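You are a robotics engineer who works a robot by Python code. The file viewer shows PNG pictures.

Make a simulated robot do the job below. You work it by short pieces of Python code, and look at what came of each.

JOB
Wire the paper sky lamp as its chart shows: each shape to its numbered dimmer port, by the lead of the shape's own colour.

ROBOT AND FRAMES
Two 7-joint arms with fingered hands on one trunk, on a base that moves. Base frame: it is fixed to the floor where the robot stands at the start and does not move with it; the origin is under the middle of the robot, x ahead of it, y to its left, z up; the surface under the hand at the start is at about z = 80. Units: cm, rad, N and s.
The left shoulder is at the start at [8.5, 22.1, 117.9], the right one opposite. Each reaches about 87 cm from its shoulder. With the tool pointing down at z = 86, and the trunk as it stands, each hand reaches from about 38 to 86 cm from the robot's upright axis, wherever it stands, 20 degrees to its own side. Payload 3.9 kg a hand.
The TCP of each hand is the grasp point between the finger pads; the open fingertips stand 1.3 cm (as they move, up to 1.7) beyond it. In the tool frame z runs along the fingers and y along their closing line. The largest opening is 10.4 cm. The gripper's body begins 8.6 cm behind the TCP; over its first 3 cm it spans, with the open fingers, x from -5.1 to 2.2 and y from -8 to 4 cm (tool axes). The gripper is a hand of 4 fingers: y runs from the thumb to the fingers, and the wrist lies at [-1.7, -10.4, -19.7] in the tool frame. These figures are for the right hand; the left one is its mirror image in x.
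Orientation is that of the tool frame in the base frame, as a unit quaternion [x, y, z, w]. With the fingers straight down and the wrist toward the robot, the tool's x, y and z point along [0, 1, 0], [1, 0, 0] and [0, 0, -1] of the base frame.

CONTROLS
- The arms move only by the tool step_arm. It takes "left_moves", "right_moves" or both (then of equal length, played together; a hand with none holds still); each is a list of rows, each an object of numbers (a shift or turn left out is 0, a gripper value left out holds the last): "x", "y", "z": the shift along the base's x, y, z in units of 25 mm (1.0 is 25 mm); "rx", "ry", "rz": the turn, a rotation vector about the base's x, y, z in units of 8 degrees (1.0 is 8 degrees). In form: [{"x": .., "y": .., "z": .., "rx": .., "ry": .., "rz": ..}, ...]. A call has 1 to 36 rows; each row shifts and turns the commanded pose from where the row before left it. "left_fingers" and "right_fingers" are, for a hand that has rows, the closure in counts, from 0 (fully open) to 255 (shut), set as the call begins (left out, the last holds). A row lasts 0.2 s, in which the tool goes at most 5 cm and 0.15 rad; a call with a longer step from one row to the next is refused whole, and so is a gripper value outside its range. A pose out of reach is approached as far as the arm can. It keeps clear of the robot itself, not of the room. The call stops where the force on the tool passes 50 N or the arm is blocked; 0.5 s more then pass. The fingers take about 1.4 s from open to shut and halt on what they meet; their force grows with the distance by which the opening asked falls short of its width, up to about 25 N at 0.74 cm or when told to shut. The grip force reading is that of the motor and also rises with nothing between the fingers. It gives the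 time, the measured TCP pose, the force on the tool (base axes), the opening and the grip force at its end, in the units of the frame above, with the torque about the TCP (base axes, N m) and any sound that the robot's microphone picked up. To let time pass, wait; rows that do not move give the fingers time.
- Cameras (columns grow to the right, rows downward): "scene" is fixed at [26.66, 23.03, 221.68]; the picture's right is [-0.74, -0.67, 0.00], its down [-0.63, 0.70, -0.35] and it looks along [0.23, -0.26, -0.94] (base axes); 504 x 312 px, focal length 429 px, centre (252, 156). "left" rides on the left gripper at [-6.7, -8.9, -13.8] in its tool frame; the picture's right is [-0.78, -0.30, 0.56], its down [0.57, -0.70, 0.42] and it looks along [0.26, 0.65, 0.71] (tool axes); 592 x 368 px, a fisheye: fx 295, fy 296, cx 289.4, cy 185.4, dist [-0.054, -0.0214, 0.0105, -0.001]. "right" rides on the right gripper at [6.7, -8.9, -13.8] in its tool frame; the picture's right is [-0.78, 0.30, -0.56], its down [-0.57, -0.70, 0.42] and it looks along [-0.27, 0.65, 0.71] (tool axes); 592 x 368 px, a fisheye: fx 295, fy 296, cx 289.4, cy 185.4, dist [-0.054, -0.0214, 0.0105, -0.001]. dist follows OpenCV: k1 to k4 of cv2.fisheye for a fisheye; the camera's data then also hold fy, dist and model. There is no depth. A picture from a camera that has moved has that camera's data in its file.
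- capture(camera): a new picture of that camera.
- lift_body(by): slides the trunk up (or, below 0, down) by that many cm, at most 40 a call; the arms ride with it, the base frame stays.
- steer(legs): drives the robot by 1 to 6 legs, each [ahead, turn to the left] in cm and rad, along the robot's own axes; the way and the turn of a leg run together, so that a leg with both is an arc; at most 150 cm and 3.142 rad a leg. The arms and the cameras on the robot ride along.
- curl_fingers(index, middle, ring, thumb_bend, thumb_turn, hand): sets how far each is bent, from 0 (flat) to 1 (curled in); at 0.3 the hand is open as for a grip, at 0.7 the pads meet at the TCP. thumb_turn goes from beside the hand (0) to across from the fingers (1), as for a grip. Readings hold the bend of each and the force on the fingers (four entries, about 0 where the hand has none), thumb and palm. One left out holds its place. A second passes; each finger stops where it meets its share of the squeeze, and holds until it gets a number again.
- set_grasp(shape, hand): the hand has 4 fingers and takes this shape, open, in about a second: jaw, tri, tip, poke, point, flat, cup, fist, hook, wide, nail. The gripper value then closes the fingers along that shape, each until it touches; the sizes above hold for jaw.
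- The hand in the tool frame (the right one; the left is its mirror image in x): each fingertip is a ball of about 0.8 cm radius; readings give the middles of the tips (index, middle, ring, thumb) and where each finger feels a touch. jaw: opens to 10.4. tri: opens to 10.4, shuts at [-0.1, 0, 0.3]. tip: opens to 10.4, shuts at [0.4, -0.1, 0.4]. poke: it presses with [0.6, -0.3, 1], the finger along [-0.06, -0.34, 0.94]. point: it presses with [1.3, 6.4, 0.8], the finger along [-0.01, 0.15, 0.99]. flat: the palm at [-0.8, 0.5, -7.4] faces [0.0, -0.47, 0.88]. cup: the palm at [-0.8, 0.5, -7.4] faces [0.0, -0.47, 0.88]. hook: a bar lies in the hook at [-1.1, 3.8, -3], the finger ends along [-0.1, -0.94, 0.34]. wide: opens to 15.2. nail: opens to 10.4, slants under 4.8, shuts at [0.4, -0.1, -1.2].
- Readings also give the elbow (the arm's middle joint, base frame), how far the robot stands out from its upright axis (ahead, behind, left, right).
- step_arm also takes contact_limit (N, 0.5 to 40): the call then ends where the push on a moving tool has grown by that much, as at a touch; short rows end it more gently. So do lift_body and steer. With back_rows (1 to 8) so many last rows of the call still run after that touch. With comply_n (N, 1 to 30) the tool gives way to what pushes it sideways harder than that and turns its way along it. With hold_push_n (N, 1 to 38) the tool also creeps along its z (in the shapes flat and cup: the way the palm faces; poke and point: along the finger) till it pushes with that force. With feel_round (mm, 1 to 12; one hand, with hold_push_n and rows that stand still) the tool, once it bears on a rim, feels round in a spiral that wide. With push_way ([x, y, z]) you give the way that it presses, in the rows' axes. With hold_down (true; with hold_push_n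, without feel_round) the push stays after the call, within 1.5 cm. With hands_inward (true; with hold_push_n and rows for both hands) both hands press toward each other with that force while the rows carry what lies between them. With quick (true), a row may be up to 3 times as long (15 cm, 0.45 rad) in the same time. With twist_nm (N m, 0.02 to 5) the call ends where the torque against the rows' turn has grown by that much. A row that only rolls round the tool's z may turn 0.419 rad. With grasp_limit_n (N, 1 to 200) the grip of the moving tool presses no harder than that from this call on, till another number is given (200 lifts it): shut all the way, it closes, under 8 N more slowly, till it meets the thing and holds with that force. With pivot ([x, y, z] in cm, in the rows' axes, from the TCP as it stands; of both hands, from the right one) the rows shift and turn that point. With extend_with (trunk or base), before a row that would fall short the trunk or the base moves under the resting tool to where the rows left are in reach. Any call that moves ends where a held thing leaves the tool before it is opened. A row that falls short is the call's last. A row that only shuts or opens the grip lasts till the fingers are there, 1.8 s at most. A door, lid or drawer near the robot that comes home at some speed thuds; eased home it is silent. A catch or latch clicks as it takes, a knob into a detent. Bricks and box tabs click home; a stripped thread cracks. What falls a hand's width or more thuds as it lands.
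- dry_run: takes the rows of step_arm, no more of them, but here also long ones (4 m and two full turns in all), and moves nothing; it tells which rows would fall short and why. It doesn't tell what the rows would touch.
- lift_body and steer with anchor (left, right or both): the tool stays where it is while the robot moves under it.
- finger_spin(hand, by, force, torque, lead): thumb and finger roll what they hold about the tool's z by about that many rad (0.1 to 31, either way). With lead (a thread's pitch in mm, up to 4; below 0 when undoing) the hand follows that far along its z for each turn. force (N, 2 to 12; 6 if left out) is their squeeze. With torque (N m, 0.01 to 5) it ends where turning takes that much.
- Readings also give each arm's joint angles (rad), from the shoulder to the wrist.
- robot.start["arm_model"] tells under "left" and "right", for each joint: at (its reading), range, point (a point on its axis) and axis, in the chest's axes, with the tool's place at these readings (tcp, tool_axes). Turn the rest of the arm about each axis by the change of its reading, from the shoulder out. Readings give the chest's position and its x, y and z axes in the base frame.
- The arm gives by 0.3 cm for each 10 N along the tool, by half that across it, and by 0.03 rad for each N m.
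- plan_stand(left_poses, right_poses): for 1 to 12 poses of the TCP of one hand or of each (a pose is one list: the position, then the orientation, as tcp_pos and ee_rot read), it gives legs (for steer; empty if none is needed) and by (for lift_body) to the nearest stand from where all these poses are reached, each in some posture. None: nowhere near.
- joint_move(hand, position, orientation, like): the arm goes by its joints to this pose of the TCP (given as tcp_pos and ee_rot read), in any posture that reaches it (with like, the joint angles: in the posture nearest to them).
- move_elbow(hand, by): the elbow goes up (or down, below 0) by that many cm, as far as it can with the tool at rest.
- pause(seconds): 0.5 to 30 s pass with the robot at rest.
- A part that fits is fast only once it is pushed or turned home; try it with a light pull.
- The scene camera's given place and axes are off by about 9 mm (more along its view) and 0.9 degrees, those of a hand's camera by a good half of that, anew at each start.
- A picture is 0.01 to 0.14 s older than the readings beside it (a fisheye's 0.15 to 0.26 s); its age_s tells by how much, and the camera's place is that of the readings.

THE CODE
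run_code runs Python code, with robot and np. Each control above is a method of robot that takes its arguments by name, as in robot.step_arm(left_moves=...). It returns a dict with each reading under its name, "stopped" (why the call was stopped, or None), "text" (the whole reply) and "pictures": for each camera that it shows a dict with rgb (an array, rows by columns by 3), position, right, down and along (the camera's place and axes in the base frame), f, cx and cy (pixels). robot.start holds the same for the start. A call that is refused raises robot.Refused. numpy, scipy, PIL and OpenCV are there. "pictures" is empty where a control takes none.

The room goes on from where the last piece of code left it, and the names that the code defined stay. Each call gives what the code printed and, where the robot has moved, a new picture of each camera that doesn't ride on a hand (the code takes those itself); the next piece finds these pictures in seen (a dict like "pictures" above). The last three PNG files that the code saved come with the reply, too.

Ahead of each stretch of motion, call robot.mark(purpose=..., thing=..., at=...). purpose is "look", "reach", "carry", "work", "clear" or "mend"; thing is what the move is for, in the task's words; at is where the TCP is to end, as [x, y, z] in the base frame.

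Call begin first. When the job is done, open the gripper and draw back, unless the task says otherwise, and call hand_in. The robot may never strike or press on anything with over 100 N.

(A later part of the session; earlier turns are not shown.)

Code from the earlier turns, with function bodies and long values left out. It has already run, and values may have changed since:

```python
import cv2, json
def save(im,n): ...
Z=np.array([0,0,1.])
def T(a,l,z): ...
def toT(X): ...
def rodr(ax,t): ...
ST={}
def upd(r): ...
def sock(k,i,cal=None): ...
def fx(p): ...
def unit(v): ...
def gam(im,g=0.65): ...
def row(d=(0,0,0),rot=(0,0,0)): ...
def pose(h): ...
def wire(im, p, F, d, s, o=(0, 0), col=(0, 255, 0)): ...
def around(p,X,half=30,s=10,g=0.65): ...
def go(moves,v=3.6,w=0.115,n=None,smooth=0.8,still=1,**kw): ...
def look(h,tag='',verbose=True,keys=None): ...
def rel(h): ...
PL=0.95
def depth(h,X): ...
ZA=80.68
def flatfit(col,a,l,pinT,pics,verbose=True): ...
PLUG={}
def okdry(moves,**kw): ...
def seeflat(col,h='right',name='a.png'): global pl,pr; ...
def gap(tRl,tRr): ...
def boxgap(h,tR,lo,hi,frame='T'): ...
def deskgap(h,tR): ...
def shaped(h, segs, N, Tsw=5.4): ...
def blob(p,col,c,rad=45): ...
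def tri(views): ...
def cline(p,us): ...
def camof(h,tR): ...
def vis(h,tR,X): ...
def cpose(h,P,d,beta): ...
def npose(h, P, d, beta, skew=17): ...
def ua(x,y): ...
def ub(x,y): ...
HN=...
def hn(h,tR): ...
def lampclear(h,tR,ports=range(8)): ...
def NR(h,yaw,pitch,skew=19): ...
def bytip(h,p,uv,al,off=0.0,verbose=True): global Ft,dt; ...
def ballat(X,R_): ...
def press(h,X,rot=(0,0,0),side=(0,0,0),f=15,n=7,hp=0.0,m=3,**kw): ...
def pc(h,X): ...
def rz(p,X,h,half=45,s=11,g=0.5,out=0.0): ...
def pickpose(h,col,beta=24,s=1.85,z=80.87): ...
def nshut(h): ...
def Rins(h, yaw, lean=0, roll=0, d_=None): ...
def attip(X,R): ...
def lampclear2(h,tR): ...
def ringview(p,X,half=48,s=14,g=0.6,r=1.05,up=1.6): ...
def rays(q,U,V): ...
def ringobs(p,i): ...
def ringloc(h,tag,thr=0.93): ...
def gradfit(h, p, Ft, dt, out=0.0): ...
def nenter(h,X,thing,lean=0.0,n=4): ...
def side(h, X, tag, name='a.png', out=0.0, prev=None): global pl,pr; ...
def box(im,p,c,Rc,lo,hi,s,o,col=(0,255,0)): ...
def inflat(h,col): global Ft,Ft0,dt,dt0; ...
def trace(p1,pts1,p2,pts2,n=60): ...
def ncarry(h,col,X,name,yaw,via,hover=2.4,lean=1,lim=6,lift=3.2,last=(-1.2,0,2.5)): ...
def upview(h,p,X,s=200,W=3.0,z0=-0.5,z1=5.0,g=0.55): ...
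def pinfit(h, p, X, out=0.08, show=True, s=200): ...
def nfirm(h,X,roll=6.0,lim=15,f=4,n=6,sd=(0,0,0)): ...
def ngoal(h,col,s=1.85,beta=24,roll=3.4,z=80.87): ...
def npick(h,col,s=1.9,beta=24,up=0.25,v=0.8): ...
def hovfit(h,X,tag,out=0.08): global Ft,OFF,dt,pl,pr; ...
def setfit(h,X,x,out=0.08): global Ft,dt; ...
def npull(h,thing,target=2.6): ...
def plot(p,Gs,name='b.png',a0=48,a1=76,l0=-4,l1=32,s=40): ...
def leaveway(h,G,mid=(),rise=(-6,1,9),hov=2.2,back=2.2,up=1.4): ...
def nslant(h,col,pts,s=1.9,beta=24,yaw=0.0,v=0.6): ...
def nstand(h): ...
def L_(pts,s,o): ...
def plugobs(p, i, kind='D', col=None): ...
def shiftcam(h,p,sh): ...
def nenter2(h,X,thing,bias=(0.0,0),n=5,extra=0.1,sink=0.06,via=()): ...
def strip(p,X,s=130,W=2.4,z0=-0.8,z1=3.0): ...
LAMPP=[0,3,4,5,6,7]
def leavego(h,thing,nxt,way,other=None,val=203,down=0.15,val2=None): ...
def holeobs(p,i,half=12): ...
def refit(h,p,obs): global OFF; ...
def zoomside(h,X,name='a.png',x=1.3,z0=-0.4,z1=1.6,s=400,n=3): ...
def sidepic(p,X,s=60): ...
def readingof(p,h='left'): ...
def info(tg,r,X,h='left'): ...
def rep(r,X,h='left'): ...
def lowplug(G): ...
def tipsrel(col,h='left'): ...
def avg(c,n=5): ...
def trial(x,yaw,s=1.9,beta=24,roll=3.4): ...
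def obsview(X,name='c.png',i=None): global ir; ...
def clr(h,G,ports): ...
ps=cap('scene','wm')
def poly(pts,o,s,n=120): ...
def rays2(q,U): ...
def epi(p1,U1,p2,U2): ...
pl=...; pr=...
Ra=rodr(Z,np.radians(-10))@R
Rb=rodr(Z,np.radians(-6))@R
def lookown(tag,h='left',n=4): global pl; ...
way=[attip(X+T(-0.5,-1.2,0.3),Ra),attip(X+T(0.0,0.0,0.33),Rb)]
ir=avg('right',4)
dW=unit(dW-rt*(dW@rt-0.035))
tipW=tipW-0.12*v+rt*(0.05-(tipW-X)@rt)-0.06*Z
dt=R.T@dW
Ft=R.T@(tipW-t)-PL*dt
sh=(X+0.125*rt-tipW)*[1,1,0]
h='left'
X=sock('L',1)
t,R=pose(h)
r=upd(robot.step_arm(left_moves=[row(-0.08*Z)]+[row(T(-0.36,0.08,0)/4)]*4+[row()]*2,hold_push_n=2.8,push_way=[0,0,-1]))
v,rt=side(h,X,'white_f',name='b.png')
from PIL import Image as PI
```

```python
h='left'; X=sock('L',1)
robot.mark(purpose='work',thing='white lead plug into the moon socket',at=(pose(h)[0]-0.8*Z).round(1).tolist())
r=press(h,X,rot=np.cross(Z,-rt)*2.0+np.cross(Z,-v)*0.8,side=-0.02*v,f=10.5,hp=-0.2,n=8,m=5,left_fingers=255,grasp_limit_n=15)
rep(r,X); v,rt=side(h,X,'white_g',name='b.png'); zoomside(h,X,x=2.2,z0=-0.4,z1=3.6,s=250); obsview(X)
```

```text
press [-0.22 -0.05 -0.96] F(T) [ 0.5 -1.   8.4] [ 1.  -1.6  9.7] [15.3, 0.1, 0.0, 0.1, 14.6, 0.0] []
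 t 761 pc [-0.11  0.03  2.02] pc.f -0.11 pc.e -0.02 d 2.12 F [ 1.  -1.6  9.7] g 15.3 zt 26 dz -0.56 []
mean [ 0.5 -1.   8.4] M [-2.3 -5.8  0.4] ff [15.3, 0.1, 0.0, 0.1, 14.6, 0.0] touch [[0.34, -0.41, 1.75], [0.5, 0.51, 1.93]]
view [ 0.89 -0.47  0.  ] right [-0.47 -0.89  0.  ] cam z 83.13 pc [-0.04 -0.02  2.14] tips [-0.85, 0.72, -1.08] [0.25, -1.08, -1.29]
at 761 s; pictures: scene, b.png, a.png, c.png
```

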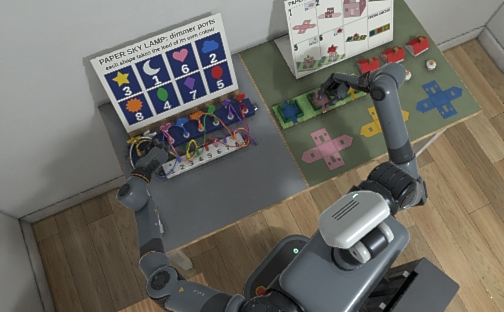

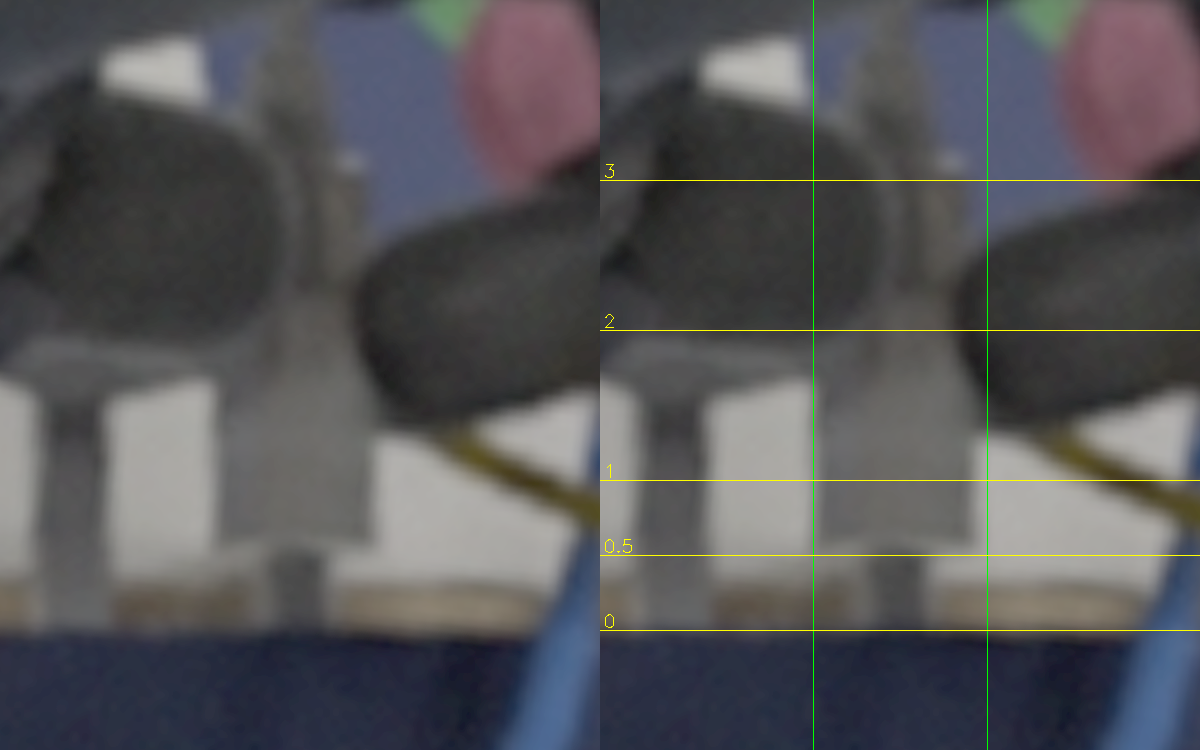

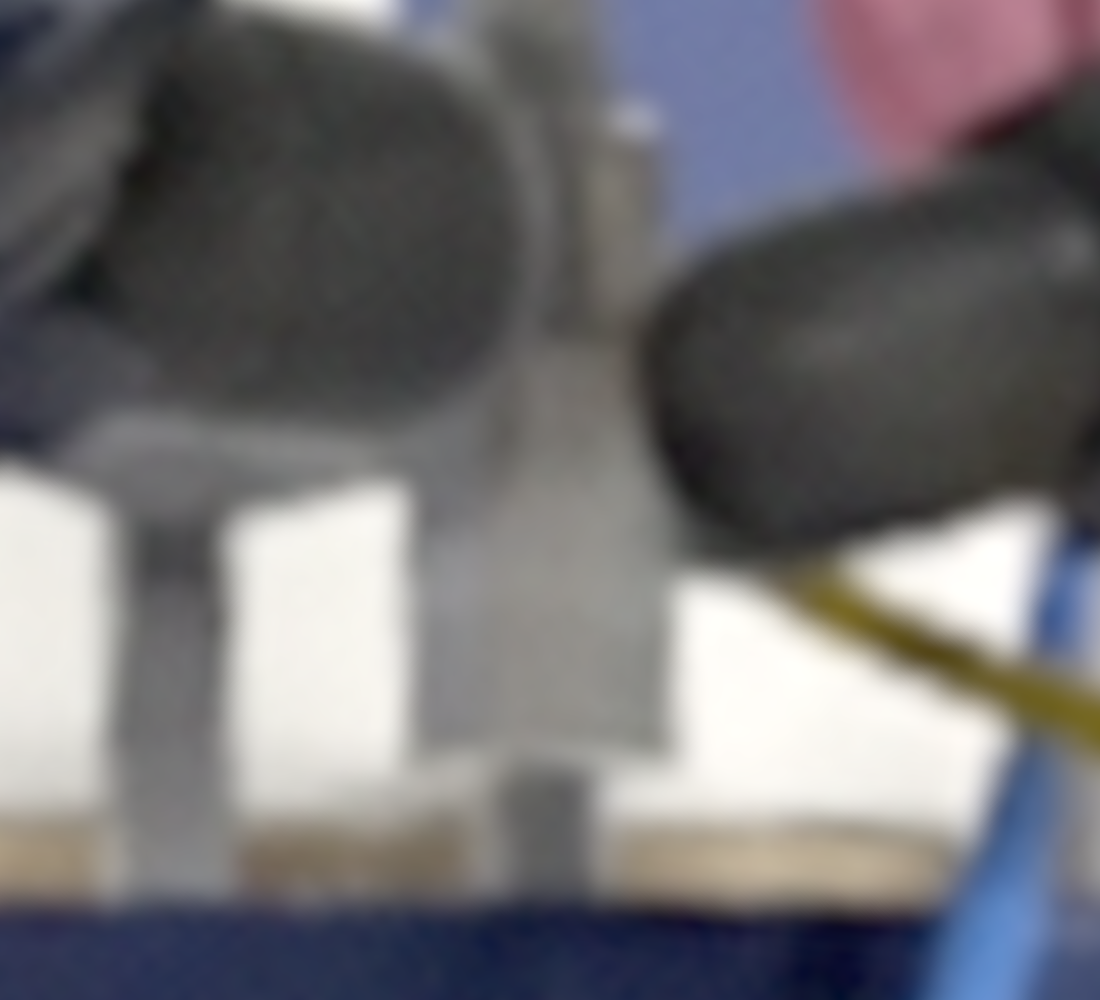

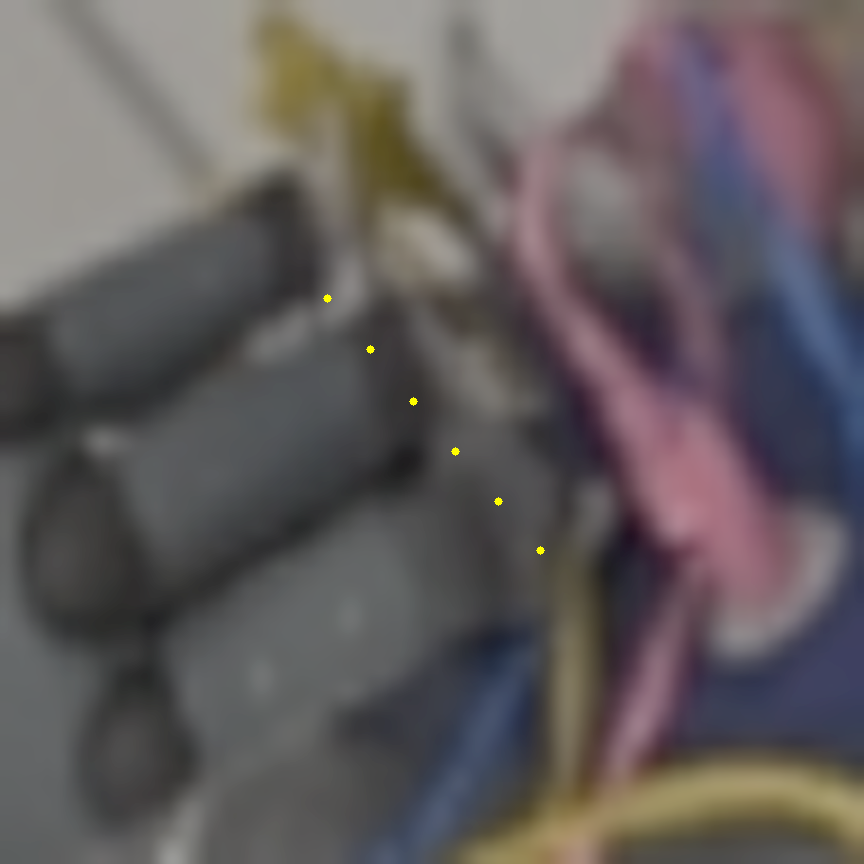

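```python
h='left'; X=sock('L',1)
robot.mark(purpose='work',thing='white lead plug into the moon socket',at=(pose(h)[0]-0.5*Z-0.25*v).round(1).tolist())
r=press(h,X,rot=np.cross(Z,-v)*1.2,side=-0.22*v,f=11,hp=-0.2,n=8,m=4,left_fingers=255,grasp_limit_n=15)
rep(r,X); v,rt=side(h,X,'white_h2',name='b.png'); zoomside(h,X,x=2.2,z0=-0.4,z1=3.6,s=250); obsview(X)
```

```text
press [-0.45 -0.03 -1.08] F(T) [ 1.4 -2.2  9.8] [ 0.8 -2.4  9.1] [15.7, 0.0, 0.0, 0.0, 14.7, 0.0] []
 t 763 pc [-0.38  0.06  1.91] pc.f -0.38 pc.e -0.02 d 2.12 F [ 0.8 -2.4  9.1] g 15.7 zt 26 dz -0.55 []
mean [ 1.4 -2.2  9.8] M [-1.1 -2.3 -0.8] ff [15.7, 0.0, 0.0, 0.0, 14.7, 0.0] touch [[0.05, -0.44, 1.53], [0.21, 0.53, 1.85]]
view [ 0.89 -0.46  0.  ] right [-0.46 -0.89  0.  ] cam z 82.76 pc [-0.31  0.01  2.03] tips [-0.85, 0.72, -1.08] [0.25, -1.08, -1.29]
at 763 s; pictures: scene, b.png, a.png, c.png
```

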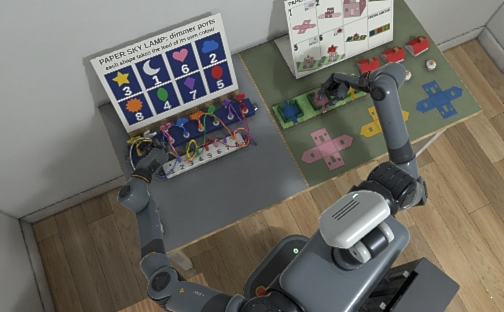

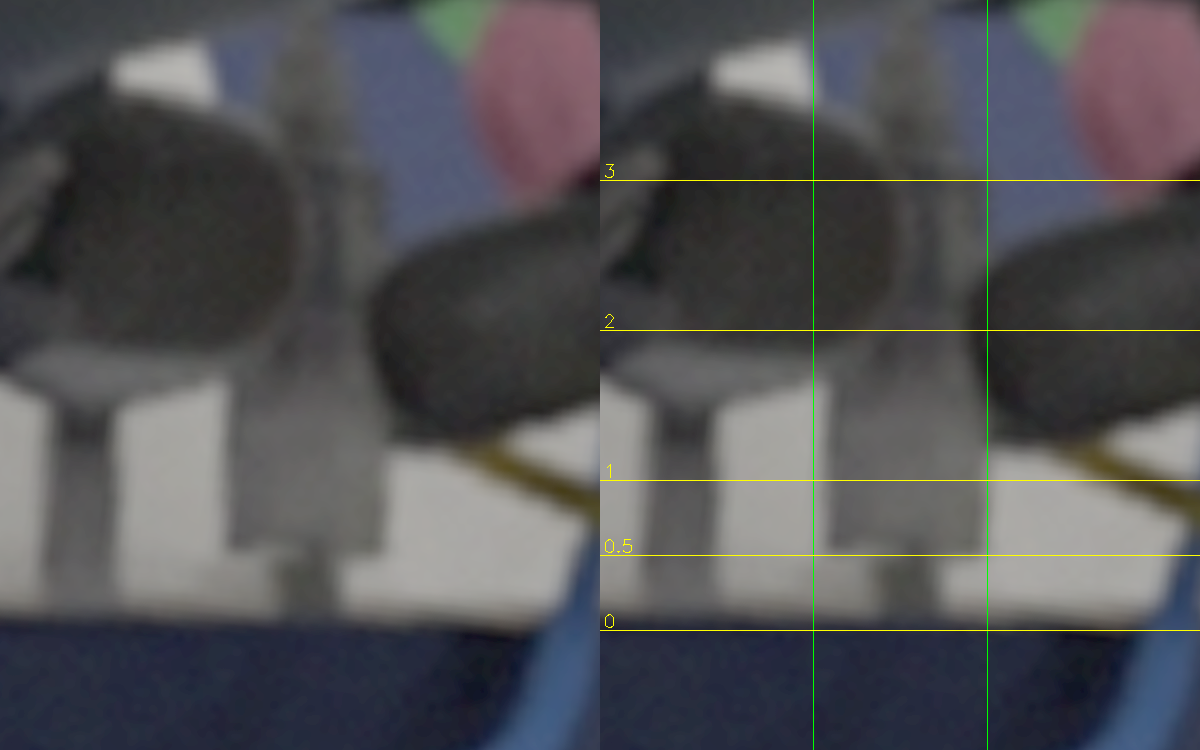

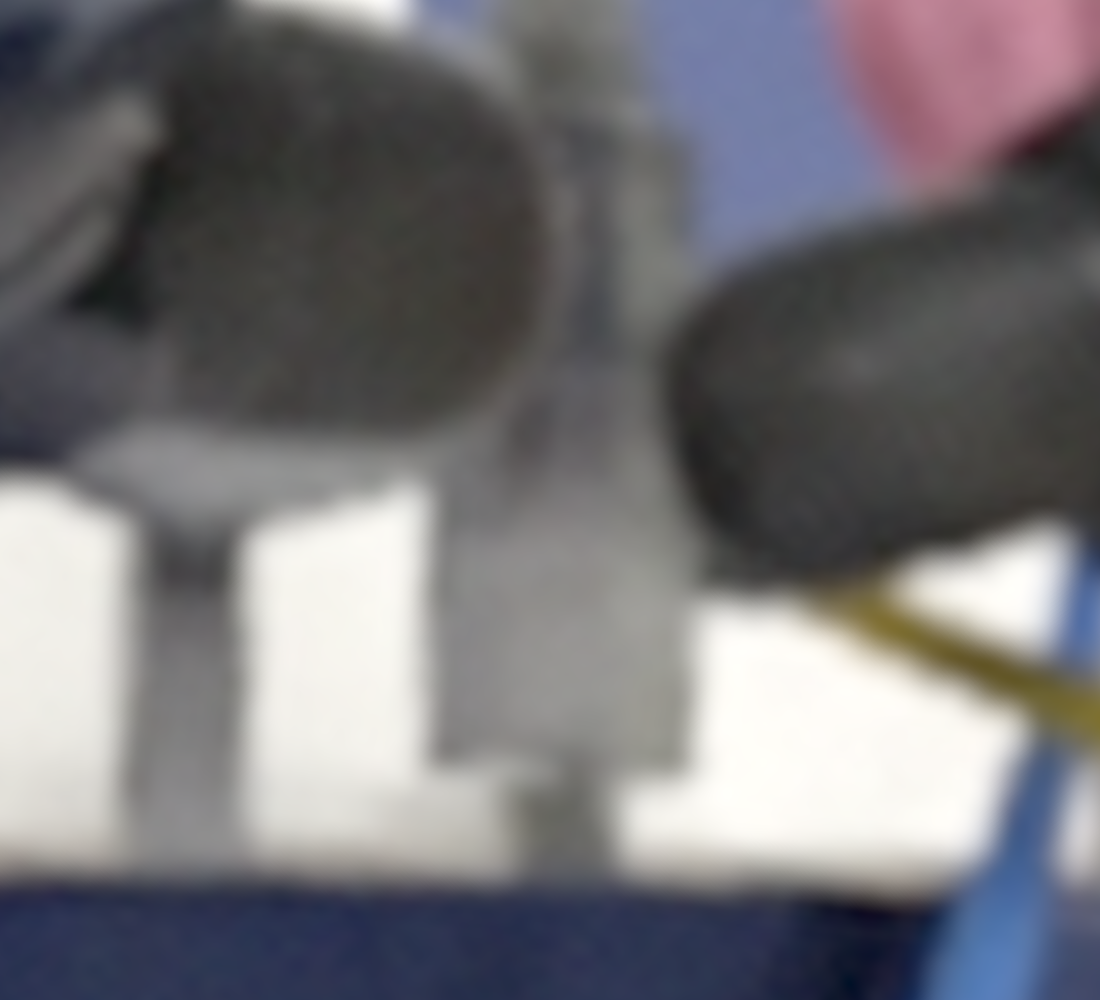

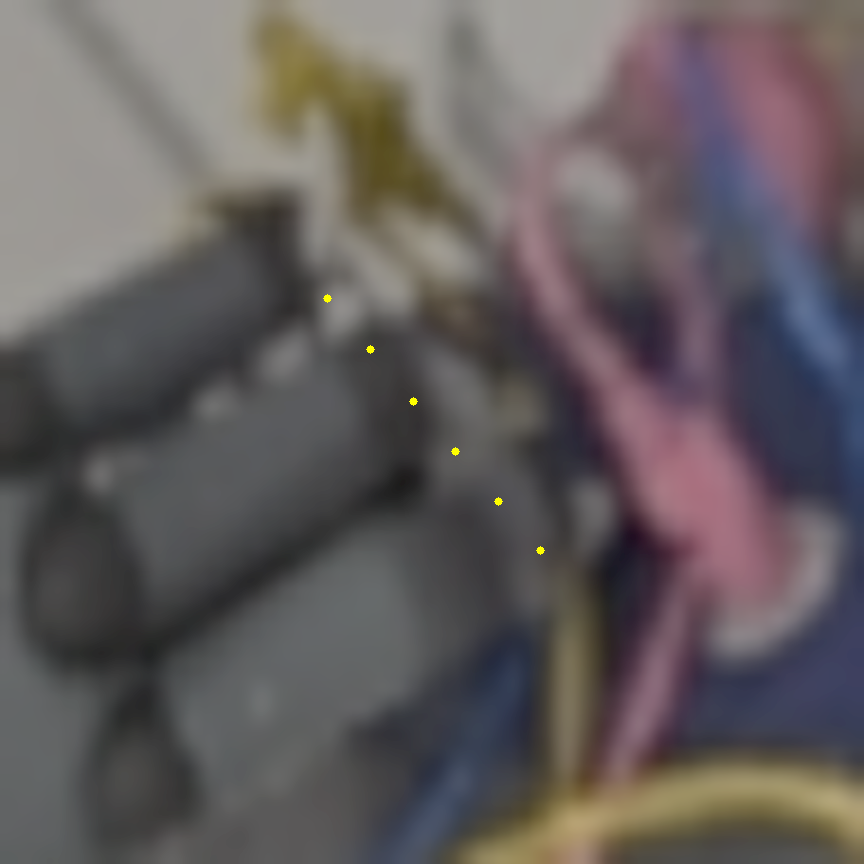

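```python
h='left'; X=sock('L',1)
robot.mark(purpose='work',thing='white lead plug into the moon socket',at=(pose(h)[0]-0.45*Z).round(1).tolist())
r=press(h,X,rot=np.cross(Z,-rt)*0.8,side=T(0.04,-0.12,0),f=13.5,hp=-0.2,n=7,m=3,left_fingers=255,grasp_limit_n=15)
rep(r,X); v,rt=side(h,X,'white_i',name='b.png'); zoomside(h,X,x=2.2,z0=-0.4,z1=3.6,s=250)
```

```text
press [-0.37 -0.07 -1.61] F(T) [ 0.3 -0.5 11.7] [-0.2 -0.7 13. ] [15.9, 0.1, 0.1, 0.0, 15.9, 0.0] ['heard: snap']
 t 764 pc [-0.3   0.12  1.46] pc.f -0.32 pc.e -0.09 d 2.24 F [-0.2 -0.7 13. ] g 15.9 zt 26 dz -0.69 ['heard: snap']
mean [ 0.3 -0.5 11.7] M [-2.8 -7.5 -0.7] ff [15.9, 0.1, 0.1, 0.0, 15.9, 0.0] touch [[0.13, -0.34, 1.06], [0.27, 0.5, 1.26]]
view [ 0.89 -0.46  0.  ] right [-0.46 -0.89  0.  ] cam z 82.14 pc [-0.23  0.07  1.58] tips [-0.85, 0.72, -1.08] [0.41, -1.1, -1.41]
at 764 s; pictures: scene, b.png, a.png
```

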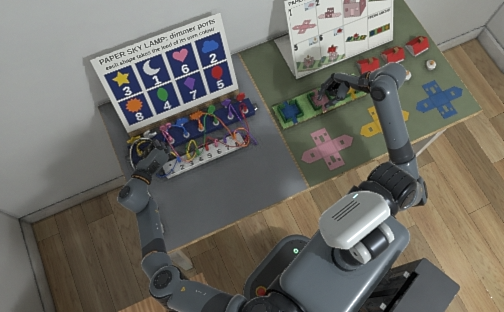

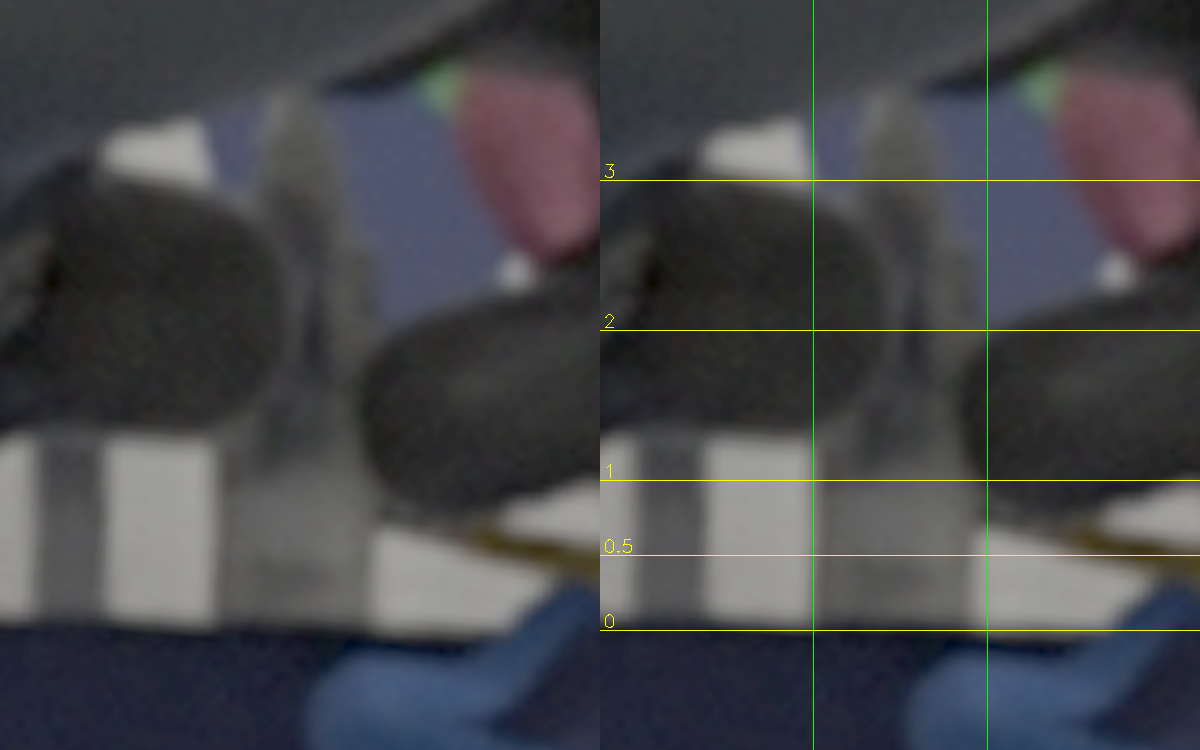

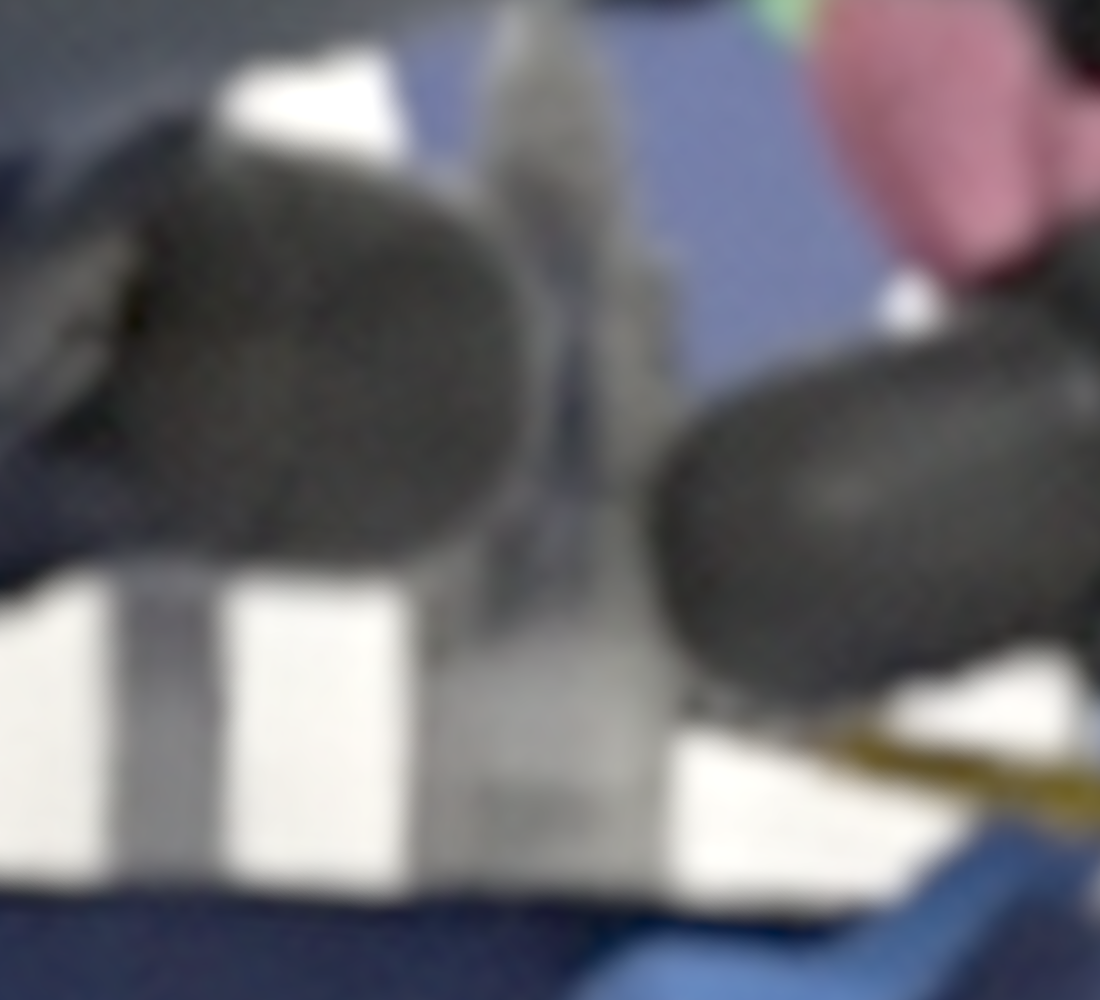

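```python
h='left'; X=sock('L',1)
F=npull(h,'white lead plug in the moon socket'); v,rt=side(h,X,'white_q',name='b.png'); LAMPP.append(1) if 1 not in LAMPP else None
s_=avg('scene',5); save(cv2.resize(gam(s_,0.7)[125:255,110:240],None,fx=8,fy=8,interpolation=cv2.INTER_LANCZOS4),'a.png')
ir=avg('right',5); save(cv2.resize(gam(ir,0.65)[130:280,0:150],None,fx=7,fy=7,interpolation=cv2.INTER_LANCZOS4),'c.png')
```

```text
up 0.85 [-0.7 -1.8  0.6] now [-1.3 -0.6  1.1] z 84.56 []
up 1.03 [-0.8 -1.1 -1.2] now [-0.9 -0.3 -2. ] z 84.61 []
up 1.12 [-1.1 -0.5 -3.1] now [-0.6 -1.  -2.6] z 84.64 []
view [ 0.89 -0.46  0.  ] right [-0.46 -0.89  0.  ] cam z 82.57 pc [-0.23  0.11  1.73] tips [-0.85, 0.72, -1.08] [0.18, -1.19, -1.28]
at 768 s; pictures: scene, b.png, a.png, c.png
```

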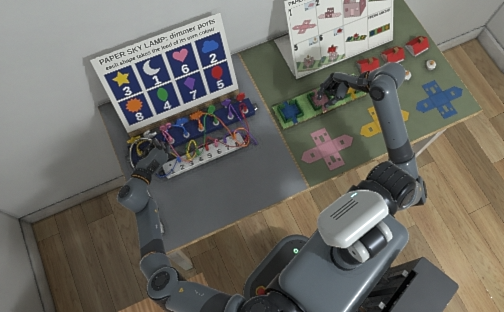

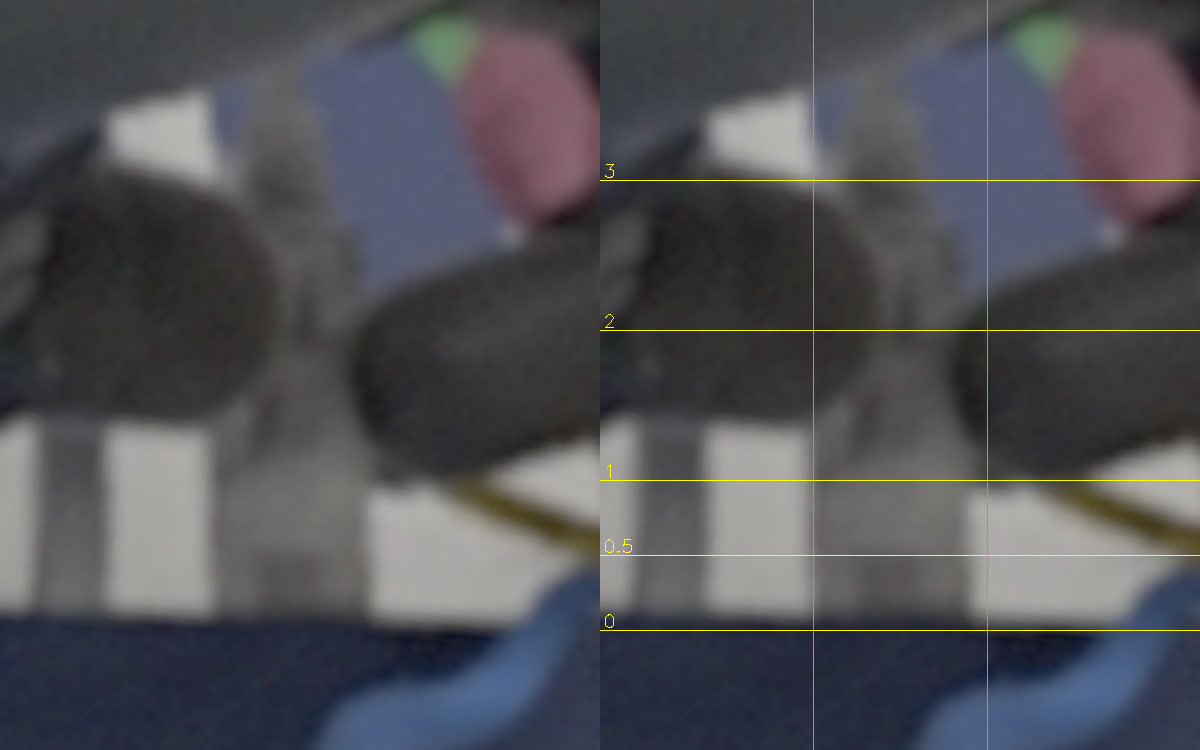

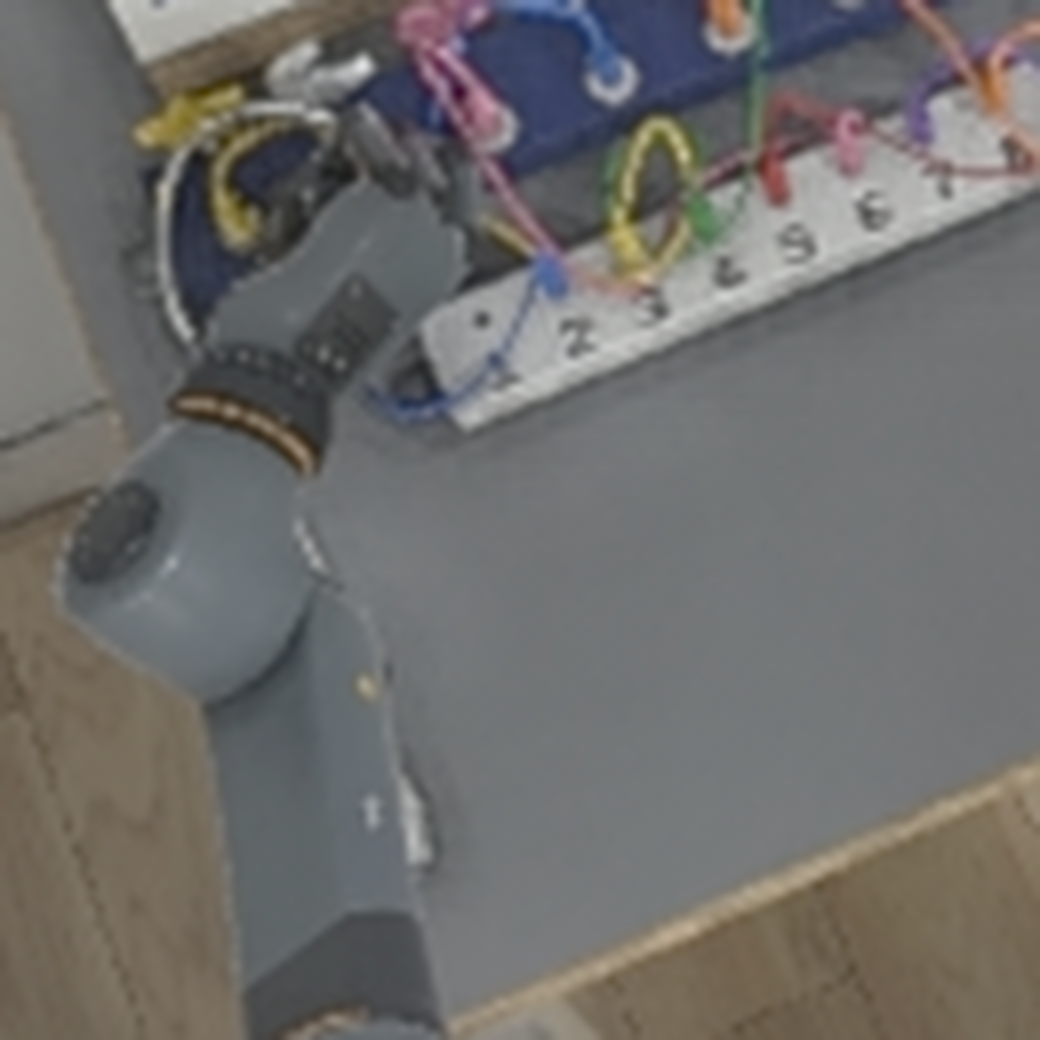

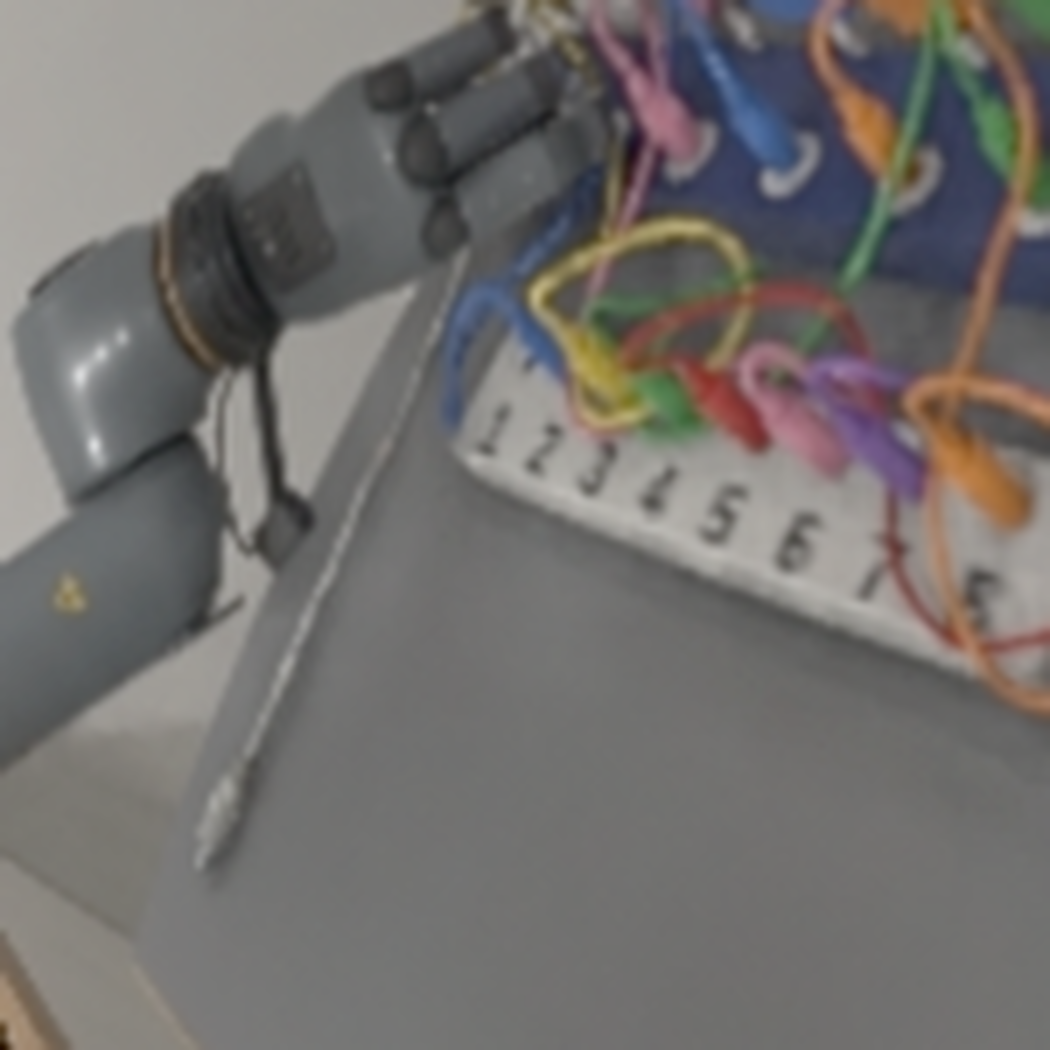

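```python
h='left'
def onplane(p,U,z):
    q=fx(p); D=rays2(q,np.atleast_2d(U)); return q['position']+D*((z-q['position'][2])/D[:,2])[:,None]
S1=onplane(ps,(np.array([[405,775],[427,862]])+0.5)/8-0.5+[110,125],ZA); S2=onplane(pr,(np.array([[236,775],[210,845],[200,868]])+0.5)/7-0.5+[0,130]-[0.75,0],ZA)
print(toT(S1).round(2),toT(S2).round(2))
d=unit((S1[1]-S1[0])*[1,1,0]); PLUG['white']=(S1.mean(0),d); print(toT(d))
pr=look('right','white2',verbose=False); cT=toT(S1.mean(0)); c,d=flatfit('white',cT[0],cT[1],toT(d)[:2],[pr])
a,o,s=around(pr,c,20,20); wire(a,pr,c+1.3*d,d,s,o); save(a,'a.png')
G=pickpose(h,'white',beta=23,s=1.95); wl=leaveway(h,G,rise=(-6.5,0,8),mid=[(T(63,40,95),0.55)])
for w in wl: print(toT(w[0]).round(1),'low',(hn(h,w)[:,2]-HN[:,3]).min().round(1),lampclear2(h,w)[1],lampclear2(h,w)[7],'cam',hn(h,w)[19].round(1),'wrist',hn(h,w)[18].round(1))
print(okdry({h:wl}))
```

```text
[[54.7  45.51 80.68]
 [50.97 45.98 80.68]] [[54.15 45.89 80.68]
 [51.36 45.97 80.68]
 [50.38 46.15 80.68]]
[-0.99213525  0.12517045  0.        ]
white centre [52.69 46.04 80.68] dir [-0.977  0.212  0.   ] cost -8.8
[78.  37.4 87.1] low 83.0 (3.1, 2, 2) (1.5, 1, 0) cam [62.4 45.6 85. ] wrist [60.9 49.8 94.3]
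[73.5 37.2 92.8] low 91.6 (6.5, 1, 0) (8.4, 1, 12) cam [57.8 45.4 93.6] wrist [ 58.   49.5 103.2]
[63. 40. 95.] low 95.3 (9, 0, 0) (9, 0, 0) cam [ 51.3  47.9 105.7] wrist [ 57.4  51.2 113.5]
[52.9 46.6 87.7] low 88.3 (9, 0, 0) (9, 0, 0) cam [ 50.1  53.5 103.8] wrist [ 59.7  56.2 106.7]
[53.4 45.6 81.7] low 82.3 (9, 0, 0) (9, 0, 0) cam [51.4 52.4 97.9] wrist [ 61.1  55.1 100.4]
True
at 768 s; pictures: scene, a.png
```

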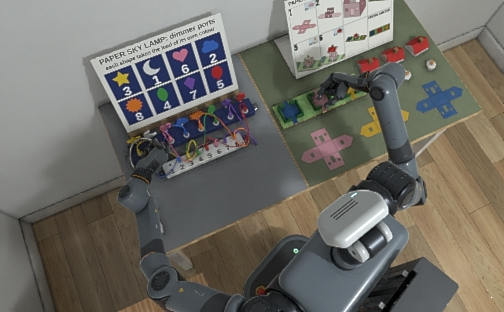

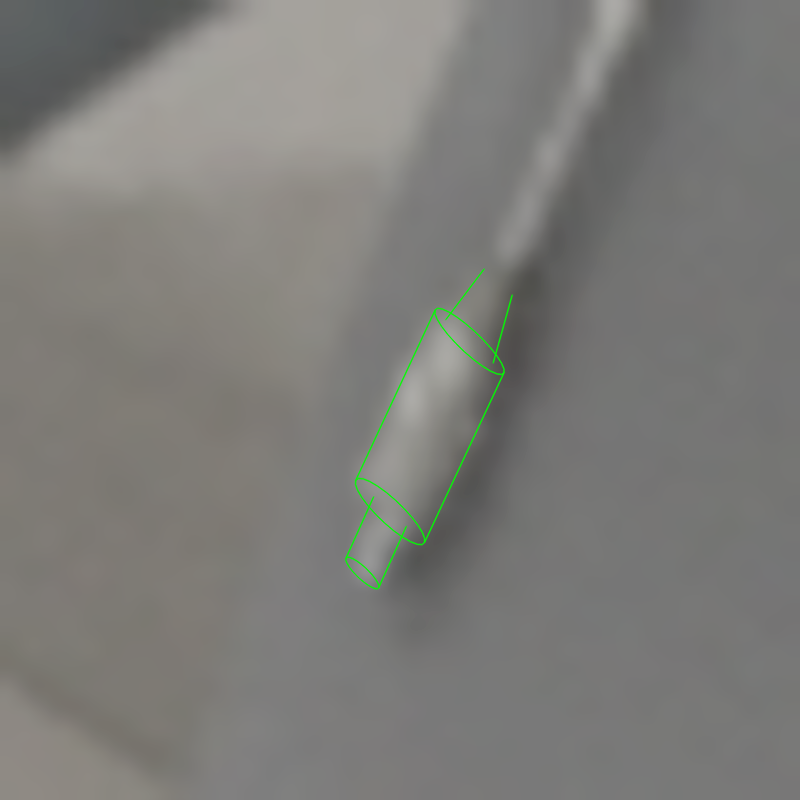

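```python
h='left'; PLUG['white']=(T(52.7,45.95,ZA),unit(T(-0.987,0.16,0)))
G=pickpose(h,'white',beta=23,s=1.95); Ry=rodr(Z,np.radians(-4)); G=(G[0],Ry@G[1]); wl=leaveway(h,G,rise=(-6.5,0,8),mid=[(T(63,40,95),0.55)])
r=leavego(h,'white lead plug in the moon socket','white lead, other plug',wl,down=0.2,val=210)
print(toT(np.array(ST['left_elbow'])).round(1))
seeflat('white','left'); tipsrel('white')
s_=avg('scene',4); save(cv2.resize(gam(s_,0.7)[115:200,115:225],None,fx=10,fy=10,interpolation=cv2.INTER_LANCZOS4),'b.png')
ir=avg('right',4); save(cv2.resize(gam(ir,0.65)[110:230,30:150],None,fx=8,fy=8,interpolation=cv2.INTER_LANCZOS4),'c.png')
```

```text
release 1.84 ('F', [0.4, -0.1, -0.9], 'mean', None) ['stops so far: 1']
rows 18 5 ('F', [-0.2, 0.1, -0.3], 'mean', [0.3, -0.0, 0.0]) ['stops so far: 1'] err [-0.18 -0.15 -0.17]
[ 32.9  51.2 118.9]
white centre [52.62 45.99 80.68] dir [-0.988  0.153  0.   ] cost -14.2
0 s 1.87 side 2.08 z 2.21
3 s 1.92 side -1.42 z 2.33
at 773 s; pictures: scene, a.png, b.png, c.png
```

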